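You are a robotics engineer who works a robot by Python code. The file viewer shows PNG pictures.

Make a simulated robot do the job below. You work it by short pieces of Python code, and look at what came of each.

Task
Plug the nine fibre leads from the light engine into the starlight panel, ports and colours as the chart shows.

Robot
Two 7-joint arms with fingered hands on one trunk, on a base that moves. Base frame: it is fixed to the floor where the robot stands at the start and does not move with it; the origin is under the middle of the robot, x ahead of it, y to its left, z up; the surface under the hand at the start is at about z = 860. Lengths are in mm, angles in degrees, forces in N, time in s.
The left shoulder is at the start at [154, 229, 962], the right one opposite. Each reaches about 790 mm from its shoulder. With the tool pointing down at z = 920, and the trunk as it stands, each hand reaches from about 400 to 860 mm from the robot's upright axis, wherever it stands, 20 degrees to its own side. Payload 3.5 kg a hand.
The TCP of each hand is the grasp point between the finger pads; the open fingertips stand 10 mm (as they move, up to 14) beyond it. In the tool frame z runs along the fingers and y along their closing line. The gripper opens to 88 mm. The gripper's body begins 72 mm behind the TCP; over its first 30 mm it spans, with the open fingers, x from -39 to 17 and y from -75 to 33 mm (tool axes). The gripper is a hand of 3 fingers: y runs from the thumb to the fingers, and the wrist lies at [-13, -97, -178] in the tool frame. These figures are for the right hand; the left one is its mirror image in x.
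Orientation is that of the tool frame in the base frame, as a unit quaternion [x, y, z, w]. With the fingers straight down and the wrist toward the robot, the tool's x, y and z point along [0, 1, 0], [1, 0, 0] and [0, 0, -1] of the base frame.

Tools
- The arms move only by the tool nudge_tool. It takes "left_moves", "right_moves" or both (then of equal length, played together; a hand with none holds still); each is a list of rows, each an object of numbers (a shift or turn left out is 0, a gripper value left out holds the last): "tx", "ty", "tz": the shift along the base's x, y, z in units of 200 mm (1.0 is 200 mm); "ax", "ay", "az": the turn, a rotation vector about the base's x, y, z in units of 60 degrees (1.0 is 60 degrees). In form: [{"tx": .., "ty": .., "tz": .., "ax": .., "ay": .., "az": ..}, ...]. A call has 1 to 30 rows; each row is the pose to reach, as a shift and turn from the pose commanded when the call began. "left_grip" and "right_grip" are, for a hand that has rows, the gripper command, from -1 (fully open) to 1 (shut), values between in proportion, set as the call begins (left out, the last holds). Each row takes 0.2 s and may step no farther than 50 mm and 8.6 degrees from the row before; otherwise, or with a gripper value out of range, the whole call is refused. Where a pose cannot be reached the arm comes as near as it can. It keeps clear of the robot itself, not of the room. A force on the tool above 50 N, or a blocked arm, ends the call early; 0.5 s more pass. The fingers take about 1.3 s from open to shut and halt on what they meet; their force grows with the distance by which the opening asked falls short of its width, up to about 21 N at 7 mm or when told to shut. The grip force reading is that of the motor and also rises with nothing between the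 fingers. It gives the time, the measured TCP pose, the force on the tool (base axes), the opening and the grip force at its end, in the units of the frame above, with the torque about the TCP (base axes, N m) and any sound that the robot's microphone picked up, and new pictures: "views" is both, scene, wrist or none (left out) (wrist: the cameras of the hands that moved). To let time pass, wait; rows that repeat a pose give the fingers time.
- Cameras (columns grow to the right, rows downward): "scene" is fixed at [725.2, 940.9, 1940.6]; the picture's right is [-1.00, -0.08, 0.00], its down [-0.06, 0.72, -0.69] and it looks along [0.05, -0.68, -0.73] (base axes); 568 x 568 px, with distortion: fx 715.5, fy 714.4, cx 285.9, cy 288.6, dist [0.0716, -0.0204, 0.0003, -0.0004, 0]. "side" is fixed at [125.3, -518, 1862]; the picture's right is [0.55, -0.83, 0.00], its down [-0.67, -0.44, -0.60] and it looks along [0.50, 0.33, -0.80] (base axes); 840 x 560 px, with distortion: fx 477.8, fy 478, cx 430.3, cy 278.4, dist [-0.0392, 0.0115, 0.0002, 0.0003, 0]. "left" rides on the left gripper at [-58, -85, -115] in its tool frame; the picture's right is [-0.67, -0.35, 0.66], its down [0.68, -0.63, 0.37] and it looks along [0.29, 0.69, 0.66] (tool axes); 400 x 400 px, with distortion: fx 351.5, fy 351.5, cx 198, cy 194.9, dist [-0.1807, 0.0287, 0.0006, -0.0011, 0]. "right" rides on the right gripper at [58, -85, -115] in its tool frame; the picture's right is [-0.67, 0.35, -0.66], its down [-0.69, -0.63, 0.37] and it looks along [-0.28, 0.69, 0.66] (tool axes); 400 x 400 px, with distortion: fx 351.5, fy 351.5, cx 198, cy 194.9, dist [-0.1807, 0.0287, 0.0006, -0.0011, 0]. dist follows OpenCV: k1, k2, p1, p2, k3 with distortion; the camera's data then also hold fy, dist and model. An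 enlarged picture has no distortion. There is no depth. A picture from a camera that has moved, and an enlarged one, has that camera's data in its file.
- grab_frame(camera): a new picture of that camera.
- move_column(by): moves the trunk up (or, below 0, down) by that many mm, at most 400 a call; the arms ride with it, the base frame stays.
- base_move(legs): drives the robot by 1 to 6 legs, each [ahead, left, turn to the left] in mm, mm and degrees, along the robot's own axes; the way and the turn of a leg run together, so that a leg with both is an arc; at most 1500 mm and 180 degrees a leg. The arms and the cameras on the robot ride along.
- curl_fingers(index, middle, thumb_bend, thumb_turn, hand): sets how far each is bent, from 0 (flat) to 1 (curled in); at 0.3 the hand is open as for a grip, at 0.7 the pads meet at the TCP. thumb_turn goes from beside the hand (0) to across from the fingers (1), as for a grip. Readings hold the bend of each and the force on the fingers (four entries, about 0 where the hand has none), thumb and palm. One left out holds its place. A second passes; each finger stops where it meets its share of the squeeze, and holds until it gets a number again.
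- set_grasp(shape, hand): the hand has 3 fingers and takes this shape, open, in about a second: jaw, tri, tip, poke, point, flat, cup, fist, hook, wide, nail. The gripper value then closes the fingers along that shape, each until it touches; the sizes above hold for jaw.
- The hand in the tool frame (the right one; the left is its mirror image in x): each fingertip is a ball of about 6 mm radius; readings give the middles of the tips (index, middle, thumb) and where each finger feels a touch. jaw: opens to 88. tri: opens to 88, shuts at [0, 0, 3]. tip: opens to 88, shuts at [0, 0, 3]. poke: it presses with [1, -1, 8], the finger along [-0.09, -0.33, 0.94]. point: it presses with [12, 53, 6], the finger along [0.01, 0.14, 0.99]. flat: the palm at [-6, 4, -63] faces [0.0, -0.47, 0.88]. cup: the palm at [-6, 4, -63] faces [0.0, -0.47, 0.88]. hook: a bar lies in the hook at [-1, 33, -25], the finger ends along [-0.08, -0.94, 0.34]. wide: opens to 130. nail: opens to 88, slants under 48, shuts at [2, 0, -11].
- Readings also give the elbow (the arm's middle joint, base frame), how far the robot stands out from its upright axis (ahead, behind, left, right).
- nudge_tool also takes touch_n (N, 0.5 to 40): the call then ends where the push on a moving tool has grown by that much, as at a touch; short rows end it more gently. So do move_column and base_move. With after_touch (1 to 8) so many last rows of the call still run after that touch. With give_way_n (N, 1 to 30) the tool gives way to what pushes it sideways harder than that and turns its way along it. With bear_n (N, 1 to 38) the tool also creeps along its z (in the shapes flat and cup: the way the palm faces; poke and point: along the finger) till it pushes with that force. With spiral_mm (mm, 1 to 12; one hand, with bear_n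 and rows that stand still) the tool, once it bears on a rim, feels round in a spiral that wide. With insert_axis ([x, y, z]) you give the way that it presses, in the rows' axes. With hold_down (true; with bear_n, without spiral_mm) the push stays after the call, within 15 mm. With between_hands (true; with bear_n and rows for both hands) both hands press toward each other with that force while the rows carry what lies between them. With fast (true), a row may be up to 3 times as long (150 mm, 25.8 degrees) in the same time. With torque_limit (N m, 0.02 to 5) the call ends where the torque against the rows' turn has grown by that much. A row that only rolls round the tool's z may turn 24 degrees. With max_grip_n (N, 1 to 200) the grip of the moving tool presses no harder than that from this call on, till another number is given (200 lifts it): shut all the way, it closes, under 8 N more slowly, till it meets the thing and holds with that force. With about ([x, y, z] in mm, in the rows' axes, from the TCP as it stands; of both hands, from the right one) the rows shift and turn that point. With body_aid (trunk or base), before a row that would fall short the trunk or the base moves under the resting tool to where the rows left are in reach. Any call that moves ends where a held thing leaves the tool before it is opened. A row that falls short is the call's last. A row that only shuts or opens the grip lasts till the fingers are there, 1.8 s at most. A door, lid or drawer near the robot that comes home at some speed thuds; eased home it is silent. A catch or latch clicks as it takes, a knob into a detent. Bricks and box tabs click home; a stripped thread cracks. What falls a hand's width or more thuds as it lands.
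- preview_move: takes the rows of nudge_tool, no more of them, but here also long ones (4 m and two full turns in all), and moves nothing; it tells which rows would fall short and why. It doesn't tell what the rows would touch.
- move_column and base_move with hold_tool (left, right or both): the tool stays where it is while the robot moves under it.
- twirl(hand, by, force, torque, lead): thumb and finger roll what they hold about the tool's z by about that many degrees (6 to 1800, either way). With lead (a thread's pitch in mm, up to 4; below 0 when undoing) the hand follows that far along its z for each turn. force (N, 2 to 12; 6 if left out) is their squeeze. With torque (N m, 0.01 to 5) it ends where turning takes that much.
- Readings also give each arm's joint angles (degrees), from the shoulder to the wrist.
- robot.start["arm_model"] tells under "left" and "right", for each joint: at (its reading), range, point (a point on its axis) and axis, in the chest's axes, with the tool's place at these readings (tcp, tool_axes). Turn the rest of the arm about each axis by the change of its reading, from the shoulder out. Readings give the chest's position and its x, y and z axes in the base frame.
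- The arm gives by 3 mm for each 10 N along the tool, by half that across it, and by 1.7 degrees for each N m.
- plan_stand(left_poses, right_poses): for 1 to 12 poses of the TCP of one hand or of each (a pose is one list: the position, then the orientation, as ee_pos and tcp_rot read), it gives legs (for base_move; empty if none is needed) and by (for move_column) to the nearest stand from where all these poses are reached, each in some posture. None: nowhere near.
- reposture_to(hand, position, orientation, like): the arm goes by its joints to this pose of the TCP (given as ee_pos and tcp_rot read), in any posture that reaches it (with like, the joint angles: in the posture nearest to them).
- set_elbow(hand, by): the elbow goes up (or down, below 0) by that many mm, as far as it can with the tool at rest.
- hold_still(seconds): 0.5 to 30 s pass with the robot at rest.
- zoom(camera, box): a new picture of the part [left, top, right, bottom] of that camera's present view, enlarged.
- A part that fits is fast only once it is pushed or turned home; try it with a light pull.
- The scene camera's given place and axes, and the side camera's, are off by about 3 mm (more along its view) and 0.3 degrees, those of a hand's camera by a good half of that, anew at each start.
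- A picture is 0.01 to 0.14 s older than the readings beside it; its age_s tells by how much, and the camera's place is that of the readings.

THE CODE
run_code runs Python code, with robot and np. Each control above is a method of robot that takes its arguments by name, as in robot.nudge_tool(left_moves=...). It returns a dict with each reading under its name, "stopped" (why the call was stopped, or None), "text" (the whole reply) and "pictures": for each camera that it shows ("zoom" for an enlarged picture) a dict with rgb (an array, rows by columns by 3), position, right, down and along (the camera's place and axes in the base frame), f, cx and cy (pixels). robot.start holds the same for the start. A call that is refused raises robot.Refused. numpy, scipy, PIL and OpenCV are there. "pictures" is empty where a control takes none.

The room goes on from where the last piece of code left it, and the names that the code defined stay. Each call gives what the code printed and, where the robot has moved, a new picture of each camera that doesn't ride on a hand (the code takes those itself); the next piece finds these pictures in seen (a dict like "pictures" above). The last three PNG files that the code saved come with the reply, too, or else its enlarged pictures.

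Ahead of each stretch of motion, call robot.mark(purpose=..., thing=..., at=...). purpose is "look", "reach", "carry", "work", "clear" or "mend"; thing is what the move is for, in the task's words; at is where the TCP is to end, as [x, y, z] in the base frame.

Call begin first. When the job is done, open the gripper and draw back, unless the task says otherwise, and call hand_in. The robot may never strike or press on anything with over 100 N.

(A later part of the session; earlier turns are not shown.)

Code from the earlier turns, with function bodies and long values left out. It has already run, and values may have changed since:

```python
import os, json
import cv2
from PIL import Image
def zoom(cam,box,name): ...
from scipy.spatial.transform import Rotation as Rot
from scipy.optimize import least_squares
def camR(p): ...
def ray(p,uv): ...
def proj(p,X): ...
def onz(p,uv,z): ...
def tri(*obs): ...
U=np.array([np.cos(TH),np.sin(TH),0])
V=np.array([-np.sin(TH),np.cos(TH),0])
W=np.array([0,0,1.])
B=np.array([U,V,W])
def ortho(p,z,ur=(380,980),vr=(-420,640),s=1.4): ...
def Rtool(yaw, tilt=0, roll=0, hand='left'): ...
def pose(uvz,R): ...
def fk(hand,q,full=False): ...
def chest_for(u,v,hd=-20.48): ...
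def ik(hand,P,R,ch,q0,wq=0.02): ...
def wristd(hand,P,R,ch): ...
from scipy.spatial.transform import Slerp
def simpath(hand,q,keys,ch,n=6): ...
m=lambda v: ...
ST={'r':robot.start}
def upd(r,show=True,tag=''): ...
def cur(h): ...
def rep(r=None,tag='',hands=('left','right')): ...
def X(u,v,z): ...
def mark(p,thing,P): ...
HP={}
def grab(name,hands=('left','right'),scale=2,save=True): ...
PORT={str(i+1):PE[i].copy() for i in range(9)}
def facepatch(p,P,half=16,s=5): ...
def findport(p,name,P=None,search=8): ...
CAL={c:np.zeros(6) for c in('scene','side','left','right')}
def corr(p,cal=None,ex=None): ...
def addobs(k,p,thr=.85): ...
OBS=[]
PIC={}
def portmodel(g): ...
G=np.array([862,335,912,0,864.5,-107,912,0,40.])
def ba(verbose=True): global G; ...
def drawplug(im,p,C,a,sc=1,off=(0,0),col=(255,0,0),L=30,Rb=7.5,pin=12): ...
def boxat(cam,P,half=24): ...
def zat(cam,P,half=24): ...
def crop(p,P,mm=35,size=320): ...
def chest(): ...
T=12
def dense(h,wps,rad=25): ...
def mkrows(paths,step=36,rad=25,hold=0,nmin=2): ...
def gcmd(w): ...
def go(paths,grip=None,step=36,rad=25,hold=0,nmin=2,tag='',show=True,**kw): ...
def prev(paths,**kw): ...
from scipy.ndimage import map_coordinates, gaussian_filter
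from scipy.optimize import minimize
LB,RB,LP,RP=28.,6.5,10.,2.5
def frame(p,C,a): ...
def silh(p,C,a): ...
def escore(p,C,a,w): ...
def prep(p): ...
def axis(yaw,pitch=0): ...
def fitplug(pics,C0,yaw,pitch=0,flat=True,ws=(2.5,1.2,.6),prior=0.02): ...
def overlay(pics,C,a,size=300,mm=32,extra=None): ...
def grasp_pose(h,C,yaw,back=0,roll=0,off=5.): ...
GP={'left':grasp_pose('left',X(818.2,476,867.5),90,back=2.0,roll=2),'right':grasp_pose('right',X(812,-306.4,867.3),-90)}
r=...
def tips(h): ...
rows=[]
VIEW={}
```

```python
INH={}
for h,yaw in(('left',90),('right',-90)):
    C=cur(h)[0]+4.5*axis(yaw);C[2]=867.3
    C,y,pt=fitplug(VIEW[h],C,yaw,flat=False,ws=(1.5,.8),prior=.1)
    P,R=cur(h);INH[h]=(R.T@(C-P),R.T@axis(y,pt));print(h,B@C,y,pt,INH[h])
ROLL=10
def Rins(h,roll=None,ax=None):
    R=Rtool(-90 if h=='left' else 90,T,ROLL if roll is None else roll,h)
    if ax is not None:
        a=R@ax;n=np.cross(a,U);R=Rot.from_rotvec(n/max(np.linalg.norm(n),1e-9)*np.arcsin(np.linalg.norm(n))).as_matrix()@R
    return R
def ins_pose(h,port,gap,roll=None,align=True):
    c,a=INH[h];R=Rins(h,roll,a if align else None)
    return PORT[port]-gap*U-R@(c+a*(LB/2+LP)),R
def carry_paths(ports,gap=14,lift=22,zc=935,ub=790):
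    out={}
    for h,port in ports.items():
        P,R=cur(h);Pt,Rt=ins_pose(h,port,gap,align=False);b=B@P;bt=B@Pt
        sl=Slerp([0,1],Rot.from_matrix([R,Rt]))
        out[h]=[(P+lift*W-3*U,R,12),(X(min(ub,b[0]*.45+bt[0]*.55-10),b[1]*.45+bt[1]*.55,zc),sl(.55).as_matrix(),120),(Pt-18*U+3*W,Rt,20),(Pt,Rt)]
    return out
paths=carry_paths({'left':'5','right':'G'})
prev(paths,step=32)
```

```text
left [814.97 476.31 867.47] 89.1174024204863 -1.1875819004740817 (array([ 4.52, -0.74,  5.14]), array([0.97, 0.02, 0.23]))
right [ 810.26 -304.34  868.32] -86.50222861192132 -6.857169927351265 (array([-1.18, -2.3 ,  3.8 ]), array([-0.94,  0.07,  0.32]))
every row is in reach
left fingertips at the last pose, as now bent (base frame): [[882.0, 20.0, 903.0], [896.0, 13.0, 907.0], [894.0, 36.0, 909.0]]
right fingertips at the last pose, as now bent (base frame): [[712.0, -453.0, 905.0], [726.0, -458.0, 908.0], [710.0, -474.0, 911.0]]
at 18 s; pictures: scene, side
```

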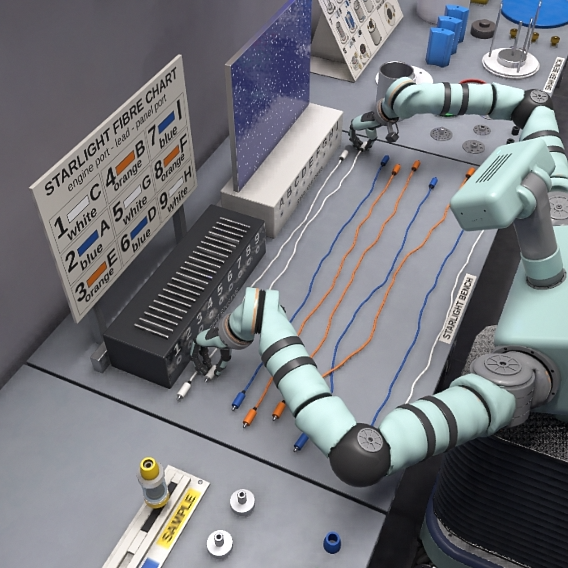

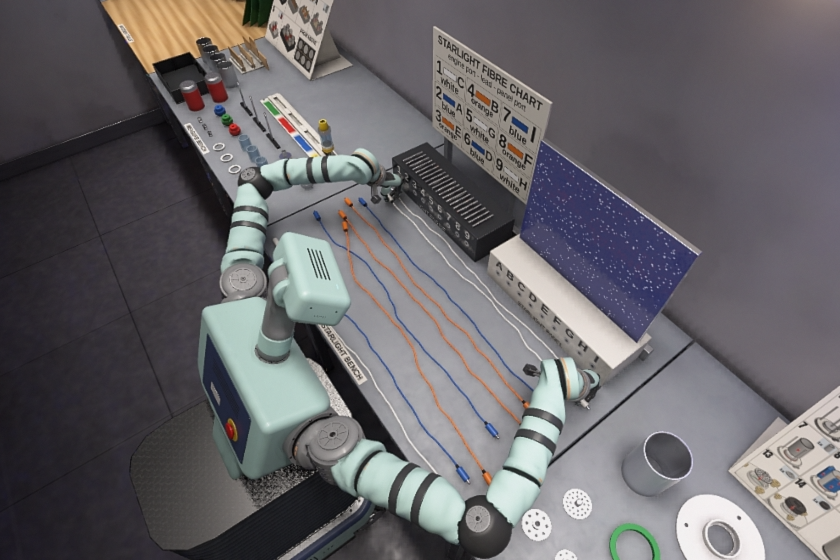

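```python
def carry_paths(ports,gap=14,lift=22,zc=935,ub=790,roll={}):
    out={}
    for h,port in ports.items():
        P,R=cur(h);Pt,Rt=ins_pose(h,port,gap,roll.get(h),align=False);b=B@P;bt=B@Pt;s=1 if h=='left' else -1
        sl=Slerp([0,1],Rot.from_matrix([R,Rt]))
        out[h]=[(P+lift*W-3*U-4*s*V,R,12),(X(min(ub,b[0]*.45+bt[0]*.55-10),b[1]*.45+bt[1]*.55,zc),sl(.55).as_matrix(),120),(Pt-18*U+3*W,Rt,20),(Pt,Rt)]
    return out
paths=carry_paths({'left':'5','right':'G'})
mark('carry','white fibre lead to ports 5 and G',paths['right'][-1][0])
r=go(paths,step=32,tag='carry')
for h in paths: print(B@paths[h][-1][0],r[h+'_fingertips'],r[h+'_joint angles'])
grab('s6',save=False)
def look(name,hands=('left','right'),size=420,mm=36,fit=False,ports=None):
    rows=[]
    for h in hands:
        P,R=cur(h);c,a=INH[h];C=P+R@c;A=R@a
        pics=[zat('scene',C+8*A,30),zat('side',C+8*A,30),HP[name+'_'+h[0]]];VIEW[h]=pics
        rows.append(overlay(pics,C,A,size=size,mm=mm,extra=np.array(list(PORT.values()))))
    Image.fromarray(np.vstack(rows)).save('pl.png')
look('s6')
```

```text
[carry] t=21.5 stopped=stopped in row 17 (left hand): the held thing left the tool; the commanded pose is now the measured one
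   l uvz [802.59 351.95 919.3 ] F [ 0.05  0.44 -0.2 ] w 0.0 gf 8.8 ff [0.0, 0.0, 0.1, 0.1, 0.0, 0.0]
   r uvz [ 806.42 -198.5   922.1 ] F [-0.15 -0.16  0.  ] w 8.1 gf 18.3 ff [9.8, 4.2, 0.0, 0.1, 14.3, 0.1]
[824.06 337.16 909.65] [[-5.6, 5.6, 4.1], [8.5, 4.5, 3.6], [0.6, -4.0, 2.9]] [105.5, 73.9, -50.7, 85.9, 137.0, -101.0, -11.6]
[ 830.8  -184.25  911.17] [[5.6, 9.6, 3.2], [-9.6, 8.4, 4.2], [0.9, -10.3, 1.9]] [112.8, 82.8, -66.2, 78.9, 146.6, -97.0, -28.5]
at 22 s; pictures: scene, side, pl.png
```

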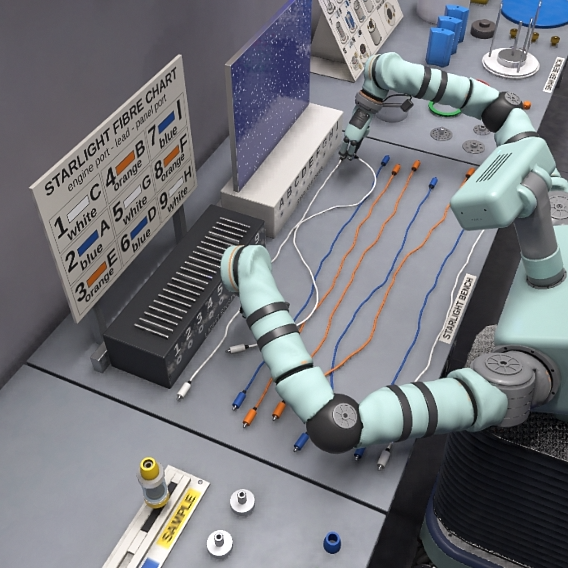

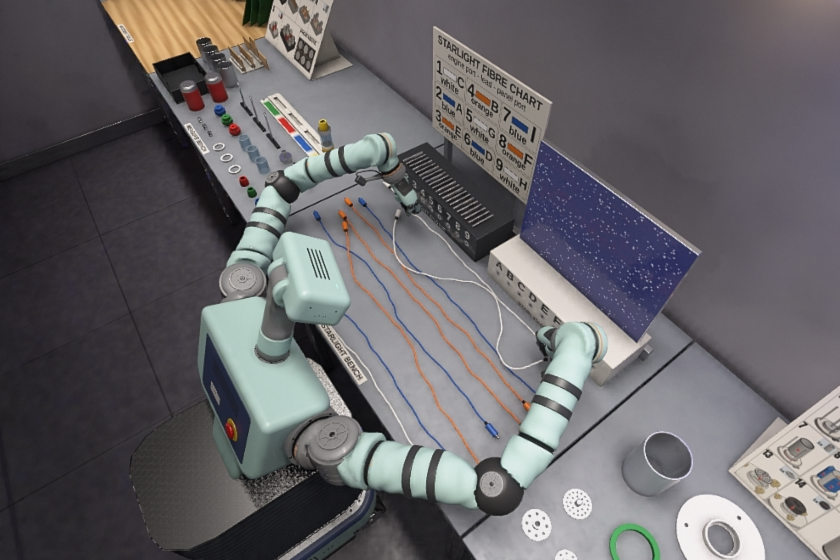

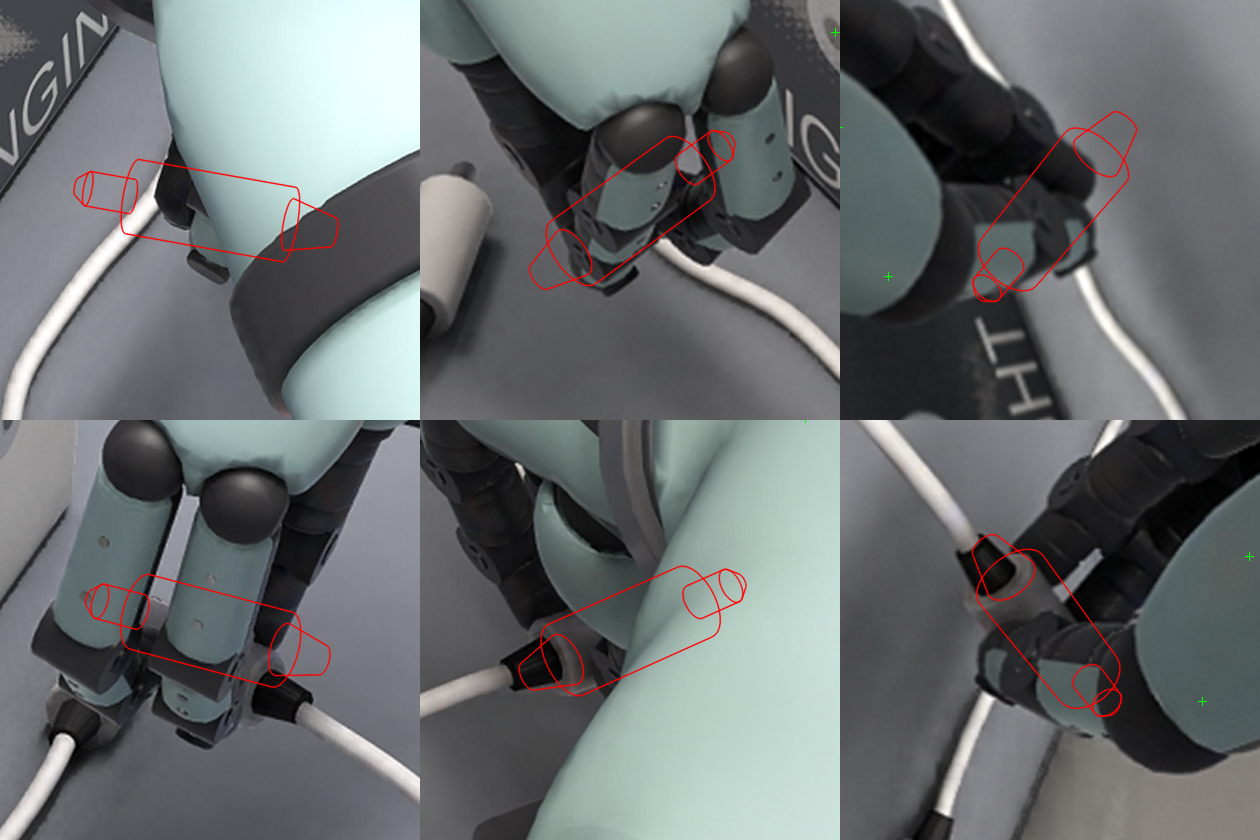

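```python
print(r['text'])
h='right';P,R=cur(h);c,a=INH[h];C=P+R@c-3*W;A=R@a
print(B@C,B@A)
ims=[]
for p in VIEW[h]:
    im,sc,off=crop(corr(p),C-10*A,25,520);im=np.clip(255*(im/255.)**.7,0,255).astype(np.uint8);ims.append(im)
Image.fromarray(np.hstack(ims)).save('pl.png')
zoom('side',[365,170,565,390],'sd_now')
```

```text
time: 21.5
left_ee_pos: [875.0, 48.9, 919.3]
left_tcp_rot: [0.987, -0.085, 0.116, -0.07]
left_ft_force: [0.2, 0.4, -0.2]
left_torque: [0.0, -0.02, 0.01]
left_grip_width: 0.0
left_grip_force: 8.8
left_shape: jaw
left_bend: [0.67, 0.7, 0.7, 1.0]
left_finger forces: [0.0, 0.0, 0.1, 0.1, 0.0, 0.0]
left_fingertips: [[-5.6, 5.6, 4.1], [8.5, 4.5, 3.6], [0.6, -4.0, 2.9]]
left_joint angles: [105.5, 73.9, -50.7, 85.9, 137.0, -101.0, -11.6]
left_elbow: [698.4, 334.0, 997.7]
right_ee_pos: [686.0, -468.1, 922.1]
right_tcp_rot: [0.266, 0.955, -0.102, 0.085]
right_ft_force: [-0.2, -0.1, 0.0]
right_torque: [0.01, 0.01, -0.02]
right_grip_width: 8.1
right_grip_force: 18.3
right_shape: jaw
right_bend: [0.67, 0.68, 0.66, 1.0]
right_finger forces: [9.8, 4.2, 0.0, 0.1, 14.3, 0.1]
right_fingertips: [[5.6, 9.6, 3.2], [-9.6, 8.4, 4.2], [0.9, -10.3, 1.9]]
right_touch: [[5.4, 7.0, 3.9], [-7.6, 4.9, 4.1], [1.0, -6.9, 3.2]]
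right_joint angles: [112.8, 82.8, -66.2, 78.9, 146.6, -97.0, -28.5]
right_elbow: [349.3, -502.0, 1026.7]
left joints allow a turn about the tool's z of: [40.0, -140.0]
right joints allow a turn about the tool's z of: [150.0, -30.0]
trunk travel left (down, up): [-51.0, 404.0]
robot x, y, heading: [195.9, 51.4, -20.9]
stands out: [663.0, 247.0, 512.0, 527.0]
chest position: [287.2, 15.9, 949.7]
chest axes: [[0.8505, -0.3205, -0.417], [0.3527, 0.9357, 0.0003], [0.3901, -0.1473, 0.9089]]
stopped in row 17 (left hand): the held thing left the tool; the commanded pose is now the measured one
[ 807.8  -201.63  916.03] [ 0.98 -0.15 -0.12]
sd_now (564, 840, 3) {'position': array([ 125.3, -518. , 1862. ]), 'right': array([ 0.55, -0.83,  0.  ]), 'down': array([-0.67, -0.44, -0.6 ]), 'along': array([ 0.5 ,  0.33, -0.8 ]), 'f': 1220.1, 'cx': 330.8, 'cy': 278.0, 'age_s': 0.082}
at 22 s; pictures: pl.png, sd_now.png
```

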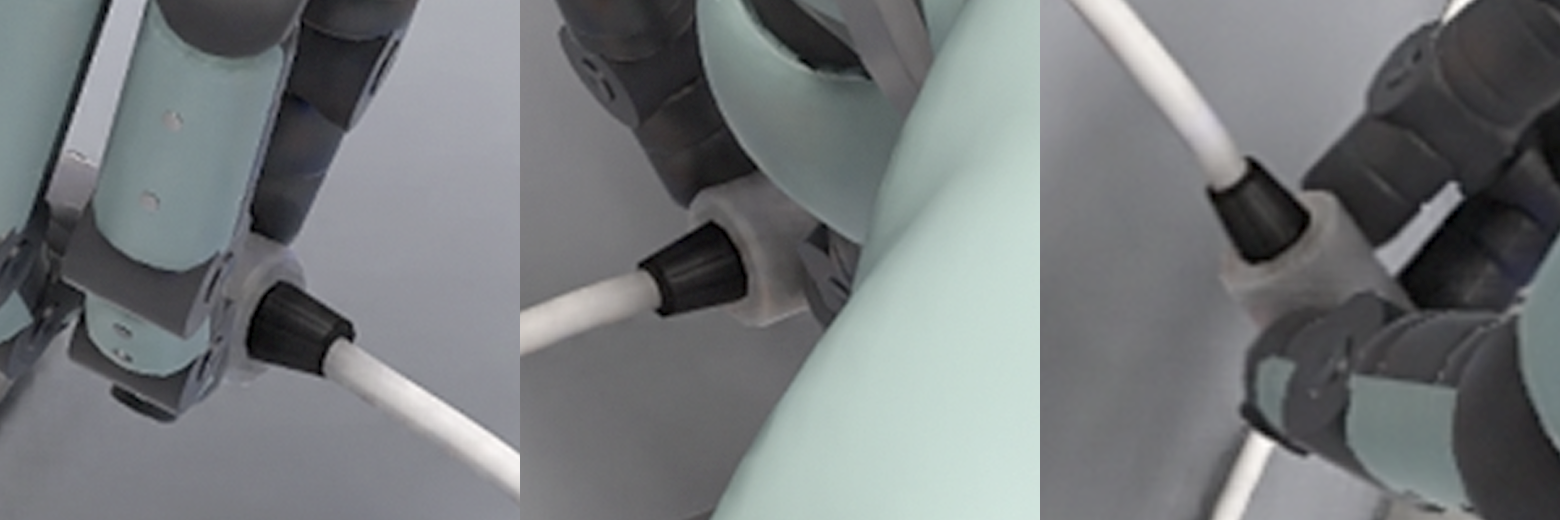

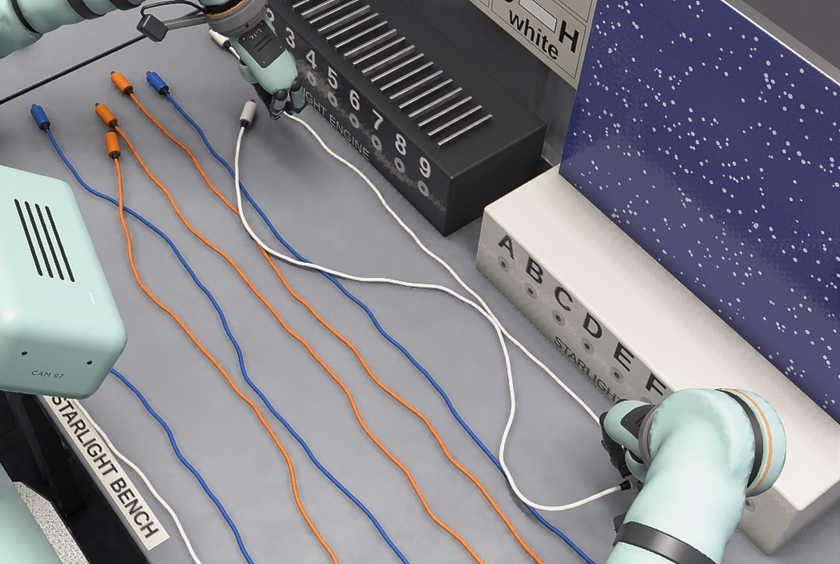

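```python
print(proj(corr(HP['s6_l']),[C+24*A]),B@HP['s6_l']['position'],B@HP['s6_l']['along'])
print(proj(corr(HP['s6_r']),[cur('left')[0]]))
grab('s6')
def hzoom(h,P,half=34):
    base=robot.grab_frame(camera=h)['pictures'][h];base=dict(base);base['hand']=h
    c=proj(corr(base),P)[0];c=np.clip(c,half,400-half)
    p=dict(robot.zoom(camera=h,box=[int(c[0]-half),int(c[1]-half),int(c[0]+half),int(c[1]+half)])['pictures']['zoom']);p['hand']=h;p['tool']=cur(h);return p
pz=hzoom('right',C-8*A,50)
Image.fromarray(cv2.resize(np.clip(255*(pz['rgb']/255.)**.7,0,255).astype(np.uint8),None,fx=1.5,fy=1.5)).save('hz.png')
```

```text
[[ 63.29 -68.64]] [ 711.49  403.22 1032.2 ] [ 0.53 -0.5  -0.69]
[[324.66 -88.19]]
at 22 s; pictures: s6.png, hz.png
```

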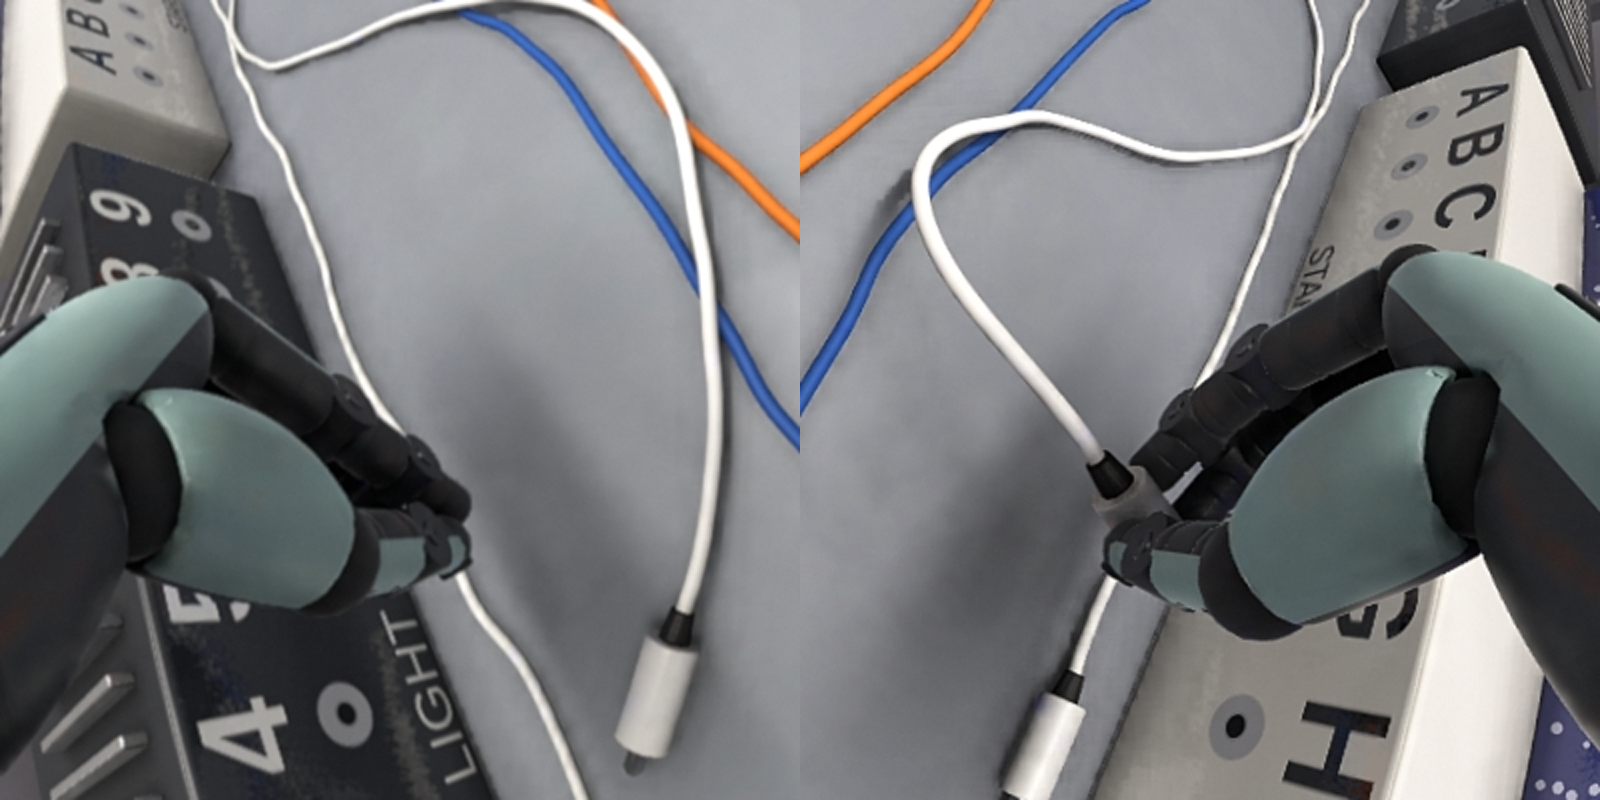

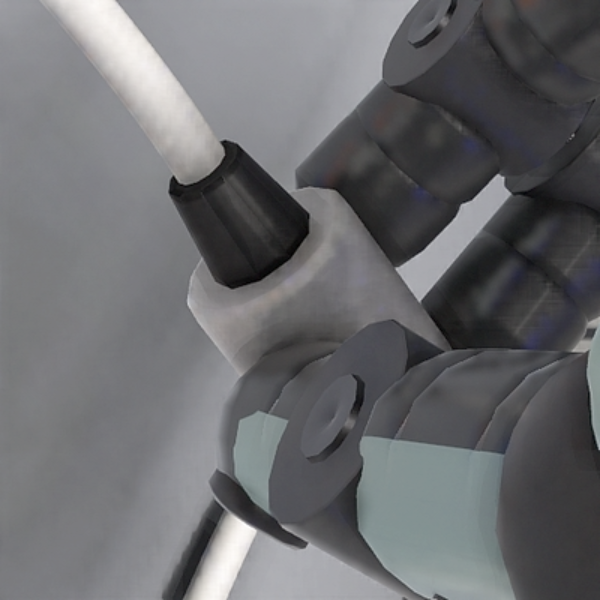

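```python
Cd=onz(corr(HP['s6_l']),(328,349),867.3);a1=onz(corr(HP['s6_l']),(318,380),867.3)-onz(corr(HP['s6_l']),(340,312),867.3)
yd=np.degrees(np.arctan2(a1@V,a1@U));print(B@Cd,yd)
pd=[hzoom('left',Cd,50),zat('scene',Cd),zat('side',Cd)]
Cd,yd,pt=fitplug(pd,Cd,yd,flat=False);print(B@Cd,yd,pt)
CONE=[4.2,2.8,7.5]
def drawplug(im,p,C,a,sc=1,off=(0,0),col=(255,0,0),L=28,Rb=6.5,pin=10):
    a=a/np.linalg.norm(a);n1=np.cross(a,W);n1/=np.linalg.norm(n1);n2=np.cross(a,n1)
    th=np.linspace(0,2*np.pi,33);ring=np.outer(np.cos(th),n1)+np.outer(np.sin(th),n2)
    for s0,r0,s1,r1 in((-L/2,Rb,L/2,Rb),(L/2,RP,L/2+pin-2,RP),(L/2+pin-2,RP,L/2+pin,1),(-L/2-CONE[2],CONE[1],-L/2,CONE[0])):
        q=proj(p,np.r_[C+a*s0+r0*ring,C+a*s1+r1*ring]);q=((q-off+.5)*sc-.5)
        cv2.polylines(im,[cv2.convexHull((q*8).astype(np.int32))],True,col,1,cv2.LINE_AA,3)
Image.fromarray(overlay(pd,Cd,axis(yd,pt),size=520,mm=27)).save('pl.png')
```

```text
[804.34 407.38 867.3 ] 41.32138853389011
[798.82 406.35 867.47] 44.47827341564651 1.4592818787234756
at 22 s; pictures: pl.png
```

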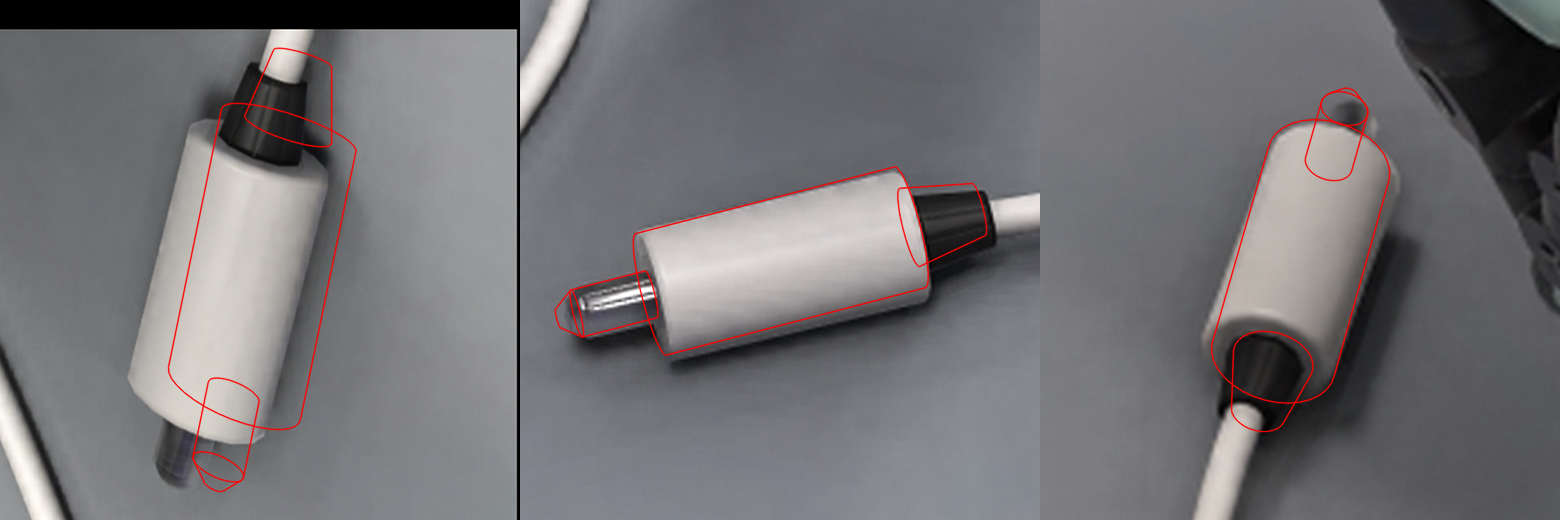

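```python
for k in('s4_l','s4_r','s6_l','s6_r'):
    n0=len(OBS);print(k,addobs(k,HP[k],.88))
    for _,n,uv in OBS[n0:]:
        p=corr(HP[k]);o,v=ray(p,uv);Pp=o+v*((PORT[n]-o)@U)/(v@U);print('  ',n,B@(Pp-PORT[n]))
for k,p in HP.items():
    P,R=p['tool'];print(k,R.T@(p['position']-P),(camR(p)@R)[2])
ba()
```

```text
s4_l ['3']
   3 [0.  0.2 0.6]
s4_r ['I']
   I [-0.  -1.4  1.4]
s6_l ['4', '9', 'A', 'B']
   4 [0.  0.4 4.6]
   9 [0.  4.8 4.8]
   A [0.  7.2 5. ]
   B [-0.   7.8  5. ]
s6_r ['A', 'B', 'C', 'H']
   A [-0.  -2.6 -0.4]
   B [-0.  -2.6 -0.2]
   C [ 0.  -2.6 -0.2]
   H [ 0.  -2.6  0.6]
s0_l [ -56.28  -84.91 -115.26] [0.29 0.7  0.66]
s0_r [  57.14  -84.69 -115.92] [-0.28  0.7   0.66]
s1_l [ -58.2   -85.89 -114.01] [0.29 0.7  0.66]
s1_r [  58.46  -84.85 -114.79] [-0.29  0.69  0.66]
s2_l [ -57.88  -85.29 -115.27] [0.28 0.69 0.66]
s2_r [  58.83  -85.99 -115.84] [-0.28  0.7   0.66]
s3_l [ -57.6   -85.23 -115.89] [0.29 0.7  0.66]
s3_r [  59.09  -85.26 -115.21] [-0.29  0.69  0.66]
s4_l [ -56.87  -84.31 -116.33] [0.29 0.69 0.66]
s4_r [  56.57  -83.81 -116.09] [-0.29  0.7   0.66]
s5_l [ -56.82  -84.25 -116.48] [0.28 0.69 0.66]
s5_r [  58.31  -85.29 -115.31] [-0.29  0.7   0.66]
s6_l [ -54.8   -85.58 -115.53] [0.28 0.69 0.66]
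s6_r [  57.35  -84.75 -113.65] [-0.29  0.69  0.66]
G [ 869.2   336.08  905.83    0.    871.53 -108.03  905.84    0.04   39.97] sd [0.5  0.47 1.34 0.07 0.49 0.45 1.34 0.07 0.04] rms 0.36267047653586343
{'scene': array([-1.42,  0.12, -1.2 ,  0.1 ,  0.22, -0.21]), 'side': array([ 0.88,  0.16,  0.17,  0.04, -0.16,  0.04]), 'left': array([ 0.01, -2.68, -2.72, -0.04, -0.2 , -0.07]), 'right': array([-0.65,  0.9 ,  0.87,  0.17, -0.1 , -0.  ])}
at 22 s; pictures: none, as the robot has not moved
```

```python
for h in('left','right'):
    ks=[k for k in HP if HP[k]['hand']==h]
    Rs=[camR(HP[k])@HP[k]['tool'][1] for k in ks];Rm=Rot.from_matrix(Rs).mean().as_matrix()
    for k,Rr in zip(ks,Rs):
        P,R=HP[k]['tool'];print(k,R.T@(HP[k]['position']-P),Rot.from_matrix(Rr.T@Rm).as_rotvec(degrees=True),HP[k]['age_s'])
print(open('now.json').read()[:1500])
print(open('pics/'+sorted(f for f in os.listdir('pics') if f.endswith('left.json'))[-1]).read())
ch=(np.array(ST['r']['chest position']),np.array(ST['r']['chest axes']).T)
for h in('left','right'):
    p,rr=fk(h,ST['r'][h+'_joint angles']);print(B@(ch[0]+ch[1]@p),B@cur(h)[0])
```

```text
s0_l [ -56.28  -84.91 -115.26] [-0.12  0.07 -0.04] 0.022
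s1_l [ -58.2   -85.89 -114.01] [-0.07  0.11  0.07] 0.042
s2_l [ -57.88  -85.29 -115.27] [ 0.04 -0.06 -0.  ] 0.037
s3_l [ -57.6   -85.23 -115.89] [-0.05  0.1   0.02] 0.028
s4_l [ -56.87  -84.31 -116.33] [ 0.08  0.   -0.04] 0.03
s5_l [ -56.82  -84.25 -116.48] [ 0.12 -0.02  0.01] 0.022
s6_l [ -54.8   -85.58 -115.53] [-0.01 -0.2  -0.03] 0.049
s0_r [  57.14  -84.69 -115.92] [-0.14  0.26  0.05] 0.044
s1_r [  58.46  -84.85 -114.79] [ 0.06 -0.01  0.  ] 0.03
s2_r [  58.83  -85.99 -115.84] [-0.04 -0.03 -0.12] 0.025
s3_r [  59.09  -85.26 -115.21] [-0.03 -0.13  0.11] 0.049
s4_r [  56.57  -83.81 -116.09] [-0.02 -0.06 -0.03] 0.051
s5_r [  58.31  -85.29 -115.31] [-0.02 -0.08 -0.06] 0.044
s6_r [  57.35  -84.75 -113.65] [0.19 0.05 0.04] 0.037
{"scene": "pics/064_scene", "side": "pics/064_side"}
{"position": [807.6, 128.8, 1032.2], "right": [-0.4349, 0.5404, -0.7203], "down": [0.8396, 0.5326, -0.1073], "along": [0.3257, -0.6514, -0.6853], "f": 351.5, "cx": 198.0, "cy": 194.9, "fy": 351.5, "dist": [-0.1807, 0.0287, 0.0006, -0.0011, 0], "model": "radial", "age_s": 0.049}
[798.72 351.78 925.15] [802.59 351.95 919.3 ]
[ 801.75 -200.12  926.04] [ 806.42 -198.5   922.1 ]
at 22 s; pictures: none, as the robot has not moved
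```

```python
NOM={}
for h in('left','right'):
    ks=[k for k in HP if HP[k]['hand']==h]
    NOM[h]=(np.array([-58 if h=='left' else 58,-85,-115.]),Rot.from_matrix([camR(HP[k])@HP[k]['tool'][1] for k in ks]).mean().as_matrix())
BL=[0.5]
def corr(p,cal=None,ex=None):
    cal=CAL if cal is None else cal
    c=p.get('hand') or p.get('cam') or ('scene' if p['position'][1]>900 else 'side')
    d=cal[c]+(0 if ex is None else ex);R=camR(p);q=dict(p);pos=np.array(p['position'])
    if 'tool' in p:
        P,Rt=p['tool'];w=p.get('bl',BL[0]);pos=pos+w*(P+Rt@NOM[c][0]-pos)
        R=Rot.from_rotvec(w*Rot.from_matrix(NOM[c][1]@Rt.T@R.T).as_rotvec()).as_matrix()@R
    q['position']=pos+R.T@d[:3]
    R2=Rot.from_rotvec(np.radians(d[3:])).as_matrix()@R
    q['right'],q['down'],q['along']=R2;return q
EX={}
def ba(verbose=True,sp=.7,sr=.12):
    global G
    cams=list(CAL);hk=[k for k in PIC if 'hand' in PIC[k] and any(o[0]==k for o in OBS)]
    by={}
    for k,n,uv in OBS: by.setdefault(k,[]).append((n,uv))
    def f(x):
        pm=portmodel(x[:9]);cal={c:x[9+6*i:15+6*i] for i,c in enumerate(cams)};ex={k:x[33+6*i:39+6*i] for i,k in enumerate(hk)}
        r=[]
        for k,l in by.items():
            p=corr(PIC[k],cal,ex.get(k));e=proj(p,[pm[n] for n,_ in l])-np.array([u for _,u in l])
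            r.append(e.ravel()/(0.25 if 'hand' in p else 0.4))
        for c in cams: r.append(cal[c]/([3,3,5,.3,.3,.3] if c in('scene','side') else [1.7,1.7,2.5,.17,.17,.17]))
        for k in hk: r.append(ex[k]/[sp,sp,sp,sr,sr,sr])
        r.append([(x[8]-40)/.05,(x[2]-x[6])/.3,(x[3]-x[7])/.5,(x[2]-905.2)/.7])
        return np.concatenate(r)
    x0=np.r_[G,np.concatenate([CAL[c] for c in cams]),np.zeros(6*len(hk))]
    s=least_squares(f,x0)
    G=s.x[:9]
    for i,c in enumerate(cams):CAL[c]=s.x[9+6*i:15+6*i]
    for i,k in enumerate(hk):EX[k]=s.x[33+6*i:39+6*i]
    PORT.update(portmodel(G))
    if verbose:
        sd=np.sqrt(np.diag(np.linalg.inv(s.jac.T@s.jac)))
        print('G',G,'sd',sd[:9],'cost',s.cost);print(CAL['left'],CAL['right'])
for w in(0,1,.5):
    BL[0]=w;print(w);ba()
for k in EX:print(k,EX[k])
```

```text
0
G [ 869.28  336.5   905.29    0.02  871.7  -107.79  905.27    0.05   39.98] sd [0.62 0.57 0.62 0.08 0.61 0.56 0.64 0.08 0.04] cost 15.96828367577483
[ 0.41 -2.15 -2.46 -0.04 -0.15 -0.06] [-0.82  0.94  1.21  0.14 -0.05 -0.01]
1
G [ 868.12  336.79  905.22    0.08  871.06 -107.75  905.23    0.12   40.  ] sd [0.62 0.57 0.62 0.08 0.61 0.56 0.64 0.08 0.04] cost 18.754917156453352
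[ 0.06 -1.16 -3.26  0.02 -0.09 -0.03] [-0.48  1.31  0.68  0.09  0.05 -0.01]
0.5
G [ 868.7   336.65  905.25    0.05  871.38 -107.77  905.25    0.08   39.99] sd [0.62 0.57 0.62 0.08 0.61 0.56 0.64 0.08 0.04] cost 13.59474893932124
[ 0.23 -1.65 -2.86 -0.01 -0.12 -0.04] [-0.65  1.12  0.95  0.11 -0.   -0.01]
s0_l [ 0.16 -0.1  -0.11 -0.04 -0.05 -0.01]
s0_r [ 0.05  0.2  -0.12  0.03 -0.   -0.01]
s1_l [-0.02  0.06 -0.13  0.02  0.02 -0.05]
s1_r [ 0.18  0.1  -0.06  0.02 -0.05  0.01]
s2_l [-0.01 -0.16 -0.26 -0.02 -0.    0.01]
s2_r [ 0.09  0.1  -0.36 -0.02 -0.02  0.05]
s3_l [-0.33  0.04  0.02  0.    0.03  0.01]
s3_r [-0.27 -0.04  0.16  0.    0.04 -0.03]
s4_l [-0.29 -0.21 -0.09 -0.02  0.02  0.01]
s4_r [-0.03 -0.21 -0.05 -0.02  0.    0.  ]
s6_l [ 0.54  0.09  0.35  0.05 -0.08  0.02]
s6_r [-0.13  0.04  0.51  0.04  0.02 -0.03]
at 22 s; pictures: none, as the robot has not moved
```

```python
SH=dict(LB=28.,RB=6.5,c0=4.3,c1=2.9,cl=8.)
def silh2(p,C,a,held=False,sh=None):
    sh=sh or SH;L,Rb,c0,c1,cl=[sh[k] for k in('LB','RB','c0','c1','cl')]
    e,n,d=frame(p,C,a);P=[];Q=[];K=[];cam=p['position']
    ca=((cam-C)@a)/d   # cot of view angle
    def add(Pt,tg,out,k):
        nn=np.cross(tg,Pt-cam);nn/=np.linalg.norm(nn)
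        P.append(Pt);Q.append(nn if nn@out>0 else -nn);K.append(k)
    for r,ss in((Rb,np.linspace(-12.5,-7,4) if held else np.linspace(-12,12,9)),(RP,[] if held else L/2+np.linspace(4,7,2))):
        c=r/d
        for sg in(1,-1):
            m=c*e+sg*np.sqrt(1-c*c)*n
            for s in ss: add(C+a*s+r*m,a,m,0)
    k=(c0-c1)/cl;c=np.clip(k*(ca+(L/2+cl/2)/d)+(c0+c1)/2/d,-.9,.9)
    for sg in(1,-1):
        m=c*e+sg*np.sqrt(1-c*c)*n
        for t in np.linspace(.15 if ca<0 else .4,.85,5): add(C-a*(L/2+t*cl)+(c0+(c1-c0)*t)*m,-a*cl+(c1-c0)*m,m,1)
    rear=((cam-(C-a*L/2))@(-a))>0
    if rear:
        for t in np.radians([-65,-45,-25,-8,8,25,45,65]):
            m=e*np.cos(t)+n*np.sin(t);add(C-a*L/2+c0*m,np.cross(a,m),m+a,1)
    for t in np.radians([-70,-55,55,70]):
        m=(-e if rear else e)*np.cos(t)+n*np.sin(t);add(C-a*(L/2+cl)+c1*m,np.cross(a,m),m-a,1)
    for sg in((-1,) if held else (1,-1)):
        face=((cam-(C+sg*a*L/2))@(sg*a))>0
        for t in np.radians([-70,-55,55,70] if face else [-65,-45,-25,-8,8,25,45,65]):
            m=(-e if face else e)*np.cos(t)+n*np.sin(t);add(C+sg*a*(L/2-.15)+(Rb-.15)*m,np.cross(a,m),m+sg*a,0)
    return np.array(P),np.array(Q),np.array(K)
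def escore2(p,C,a,w,held=False,sh=None):
    P,Q,K=silh2(p,C,a,held,sh);n=len(P)
    q=proj(p,np.r_[P-Q*w,P+Q*w]);im=p['_f'][w]
    v=np.array([map_coordinates(im[...,c],[q[:,1],q[:,0]],order=1,mode='nearest') for c in range(3)]).T
    d=v[n:]-v[:n];m=np.sqrt(np.sum(d**2,1));m=np.where((K==1)&(d.sum(1)<0),0,m)
    return np.mean((m*m+25)**.35)
def prep2(p,C,ws):
    p=corr(p);pxmm=p['f']/((C-p['position'])@p['along']);g=255*(p['rgb'].astype(np.float32)/255)**.7
    p['_f']={w:cv2.GaussianBlur(g,(0,0),max(.5,.6*w*pxmm)) for w in ws};return p
def fit2(pics,C0,yaw,pitch=0,held=False,ws=(1.6,.8,.4),sig=(3,3,3,8,8),soff=.6,wt=None):
    ps=[prep2(p,C0,ws) for p in pics];n=len(ps);wt=wt or [1]*n
    x=np.zeros(5+2*n);sc=np.array([1,1,1,3,3]);sig=np.array(sig,float)
    def un(x): return C0+B.T@x[:3],yaw+3*x[3],pitch+3*x[4]
    def off(x,i): return x[5+2*i]*ps[i]['right']+x[6+2*i]*ps[i]['down']
    for w in ws:
        def f(x):
            C,y,pt=un(x);a=axis(y,pt)
            return -sum(wt[i]*escore2(p,C+off(x,i),a,w,held) for i,p in enumerate(ps))+.25*np.sum((x[:5]*sc/sig)**2)+.25*np.sum((x[5:]/soff)**2)
        x=minimize(f,x,method='L-BFGS-B',options=dict(eps=.03*w,maxiter=40)).x
    C,y,pt=un(x);return C,y,pt,[off(x,i) for i in range(n)]
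def overlay2(pics,C,a,offs=None,size=400,mm=27,cen=0,gam=.7,extra=None):
    out=[]
    for i,p in enumerate(pics):
        p=corr(p);Ci=C+(0 if offs is None else offs[i]);im,sc,off=crop(p,Ci+cen*a,mm,size);im=(255*(im/255.)**gam).astype(np.uint8)
        drawplug(im,p,Ci,a,sc,off,L=SH['LB'],Rb=SH['RB'],pin=LP)
        if extra is not None:
            for q in proj(p,extra): cv2.drawMarker(im,tuple(np.clip(np.round((q-off+.5)*sc-.5),-1e4,1e4).astype(int).tolist()),(0,255,0),0,9,1)
        out.append(im)
    return np.hstack(out)
import time;t0=time.time()
Cd,yd,pt,of=fit2(pd,Cd,yd,soff=1.0);print(B@Cd,yd,pt,[B@o for o in of],time.time()-t0)
ps=[prep2(p,Cd,(.3,)) for p in pd];keys=list(SH)
def f(x):
    sh=dict(zip(keys,x[:5]));a=axis(yd+x[5]*3,pt+x[6]*3)
    return -sum(escore2(p,Cd+of[i]+x[7+2*i]*p['right']+x[8+2*i]*p['down'],a,.3,False,sh) for i,p in enumerate(ps))
x=minimize(f,np.r_[[SH[k] for k in keys],np.zeros(8)],method='L-BFGS-B',options=dict(eps=.02)).x;print(x)
SH=dict(zip(keys,x[:5]));CONE=[SH['c0'],SH['c1'],SH['cl']]
Cd,yd,pt,of=fit2(pd,Cd,yd,soff=1.0);print(B@Cd,yd,pt)
r1=overlay2(pd,Cd,axis(yd,pt),of)
pv=[pz]+VIEW['right'][:2]
y0=np.degrees(np.arctan2(A@V,A@U));p0=np.degrees(np.arcsin(A@W))
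Ch,yh,ph,oh=fit2(pv,C,y0,0,held=True);print(B@Ch,yh,ph,[B@o for o in oh])
P,R=cur('right');print(R.T@(Ch-P),R.T@axis(yh,ph))
Image.fromarray(np.vstack([r1,overlay2(pv,Ch,axis(yh,ph),oh,mm=22,cen=-6)])).save('pl.png')
```

```text
[799.44 404.75 867.64] 41.91135362248559 1.3754792882596614 [array([ 0.7 , -0.12,  0.63]), array([ 0.07,  0.1 , -0.06]), array([ 0.15, -0.17, -0.04])] 76.05308794975281
[27.99  6.91  3.87  3.01  7.92 -0.12 -0.47  0.07 -0.1   0.04  0.21  0.26  0.16]
[799.74 404.54 867.28] 41.35807807644974 -0.23220976482833566
[ 809.99 -201.44  913.83] -14.166882784313088 -1.6928381613389192 [array([0.36, 0.23, 0.45]), array([ 0.01,  0.24, -0.2 ]), array([-0.11,  0.11,  0.02])]
[-2.13 -0.91  9.2 ] [-0.97 -0.04  0.25]
at 22 s; pictures: pl.png
```

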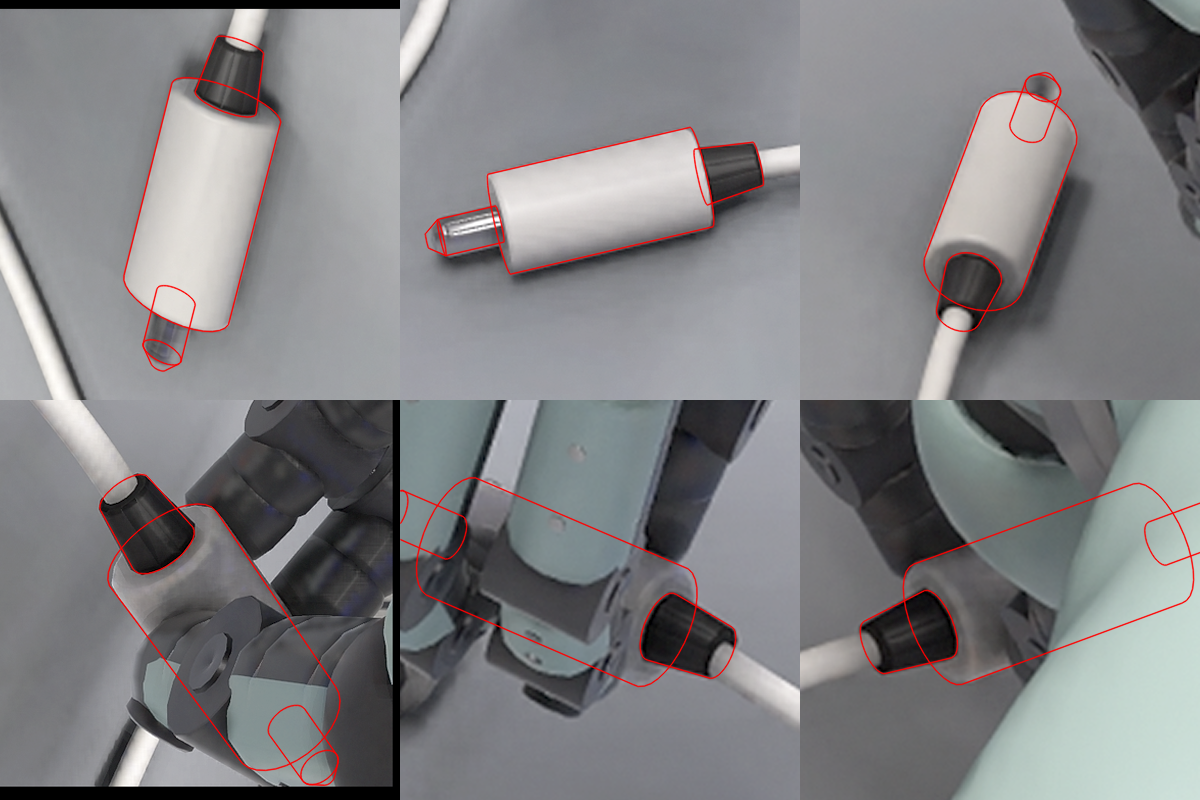

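```python
SH=dict(LB=28.,RB=6.95,c0=3.95,c1=3.0,cl=8.);CONE=[3.95,3,8];LB,RB=28.,6.95
def cr3(a,b):
    return np.stack([a[...,1]*b[...,2]-a[...,2]*b[...,1],a[...,2]*b[...,0]-a[...,0]*b[...,2],a[...,0]*b[...,1]-a[...,1]*b[...,0]],-1)
def template(p,C,a,held):
    # silhouette points fixed in the view-aligned plug frame (a,e,n)
    P,Q,K=silh2(p,C,a,held);e,n,d=frame(p,C,a);M=np.array([a,e,n]);return (P-C)@M.T,Q@M.T,K
def fastproj(p,Xw):
    Xc=(Xw-p['position'])@p['_R'].T;x=Xc[:,:2]/Xc[:,2:]
    if 'dist' in p:
        k1,k2,p1,p2,_=p['dist'];r2=(x*x).sum(1,keepdims=True);xx,yy=x[:,:1],x[:,1:]
        x=x*(1+k1*r2+k2*r2*r2)+np.hstack([2*p1*xx*yy+p2*(r2+2*xx*xx),p1*(r2+2*yy*yy)+2*p2*xx*yy])
    return x*[p['f'],p.get('fy',p['f'])]+[p['cx'],p['cy']]
def bil(im,q):
    h,w=im.shape[:2];x=np.clip(q[:,0],0,w-1.001);y=np.clip(q[:,1],0,h-1.001);i=y.astype(int);j=x.astype(int);fy=(y-i)[:,None];fx=(x-j)[:,None]
    return (im[i,j]*(1-fx)+im[i,j+1]*fx)*(1-fy)+(im[i+1,j]*(1-fx)+im[i+1,j+1]*fx)*fy
def esc3(p,tp,C,a,w):
    e=p['position']-C;e=e-a*(e@a);e/=np.sqrt(e@e);M=np.array([a,e,cr3(a,e)])
    P=C+tp[0]@M;Q=tp[1]@M;n=len(P);v=bil(p['_f'][w],fastproj(p,np.vstack([P-Q*w,P+Q*w])))
    d=v[n:]-v[:n];m2=(d*d).sum(1);m2[(tp[2]==1)&(d.sum(1)<0)]=0
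    return np.mean((m2+25)**.35)
def fit2(pics,C0,yaw,pitch=0,held=False,ws=(1.6,.8,.4),sig=(3,3,3,8,8),soff=.7,wt=None,starts=((0,0,0),)):
    ps=[prep2(p,C0,ws) for p in pics];n=len(ps);wt=wt or [1]*n
    for p in ps:p['_R']=camR(p)
    sc=np.array([1,1,1,3,3]);sig=np.array(sig,float);best=None
    def un(x): return C0+B.T@x[:3],yaw+3*x[3],pitch+3*x[4]
    def off(x,i): return x[5+2*i]*ps[i]['right']+x[6+2*i]*ps[i]['down']
    for s0 in starts:
        x=np.zeros(5+2*n);x[:3]=s0
        for w in ws:
            C,y,pt=un(x);tps=[template(p,C,axis(y,pt),held) for p in ps]
            def f(x):
                C,y,pt=un(x);a=axis(y,pt)
                return -sum(wt[i]*esc3(p,tps[i],C+off(x,i),a,w) for i,p in enumerate(ps))+.25*np.sum((x[:5]*sc/sig)**2)+.25*np.sum((x[5:]/soff)**2)
            s=minimize(f,x,method='L-BFGS-B',options=dict(eps=.02*w,maxiter=30,maxfun=900));x=s.x
        if best is None or s.fun<best[0]:best=(s.fun,x)
    x=best[1];C,y,pt=un(x);return C,y,pt,[off(x,i) for i in range(n)]
def yp(a): return np.degrees(np.arctan2(a@V,a@U)),np.degrees(np.arcsin(a@W))
t0=time.time();Ch,yh,ph,oh=fit2(pv,Ch,yh,ph,held=True);print(B@Ch,yh,ph,time.time()-t0)
rows=[]
for k,C0,y0 in(('s5_l',X(816,474.5,867.3),90),('s5_r',X(811,-306,867.3),-90)):
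    Cc,y,pt,of=fit2([HP[k]],C0,y0,0,held=True,sig=(3,3,.3,8,1),soff=.1);P,R=HP[k]['tool'];print(k,B@Cc,y,R.T@(Cc-P))
    rows.append(overlay2([HP[k]],Cc,axis(y,pt),of,mm=22))
rows.append(overlay2([HP['s6_r']],Ch,axis(yh,ph),oh,mm=22))
a_=HP['s5_r']['rgb'][190:310,110:230];b_=HP['s6_r']['rgb'][190:310,110:230]
Image.fromarray(np.vstack([np.hstack(rows),np.hstack([cv2.resize(x,(400,400),interpolation=cv2.INTER_CUBIC) for x in(a_,b_,(a_//2+b_//2))])])).save('pl.png')
```

```text
[ 810.08 -201.41  913.82] -13.889389850022525 -1.267321603210378 2.084462881088257
s5_l [816.17 475.85 867.3 ] 85.76528860861313 [4.04 0.48 5.16]
s5_r [ 810.99 -306.04  867.31] -92.52515142039707 [-2.62 -1.56  5.15]
at 22 s; pictures: pl.png
```

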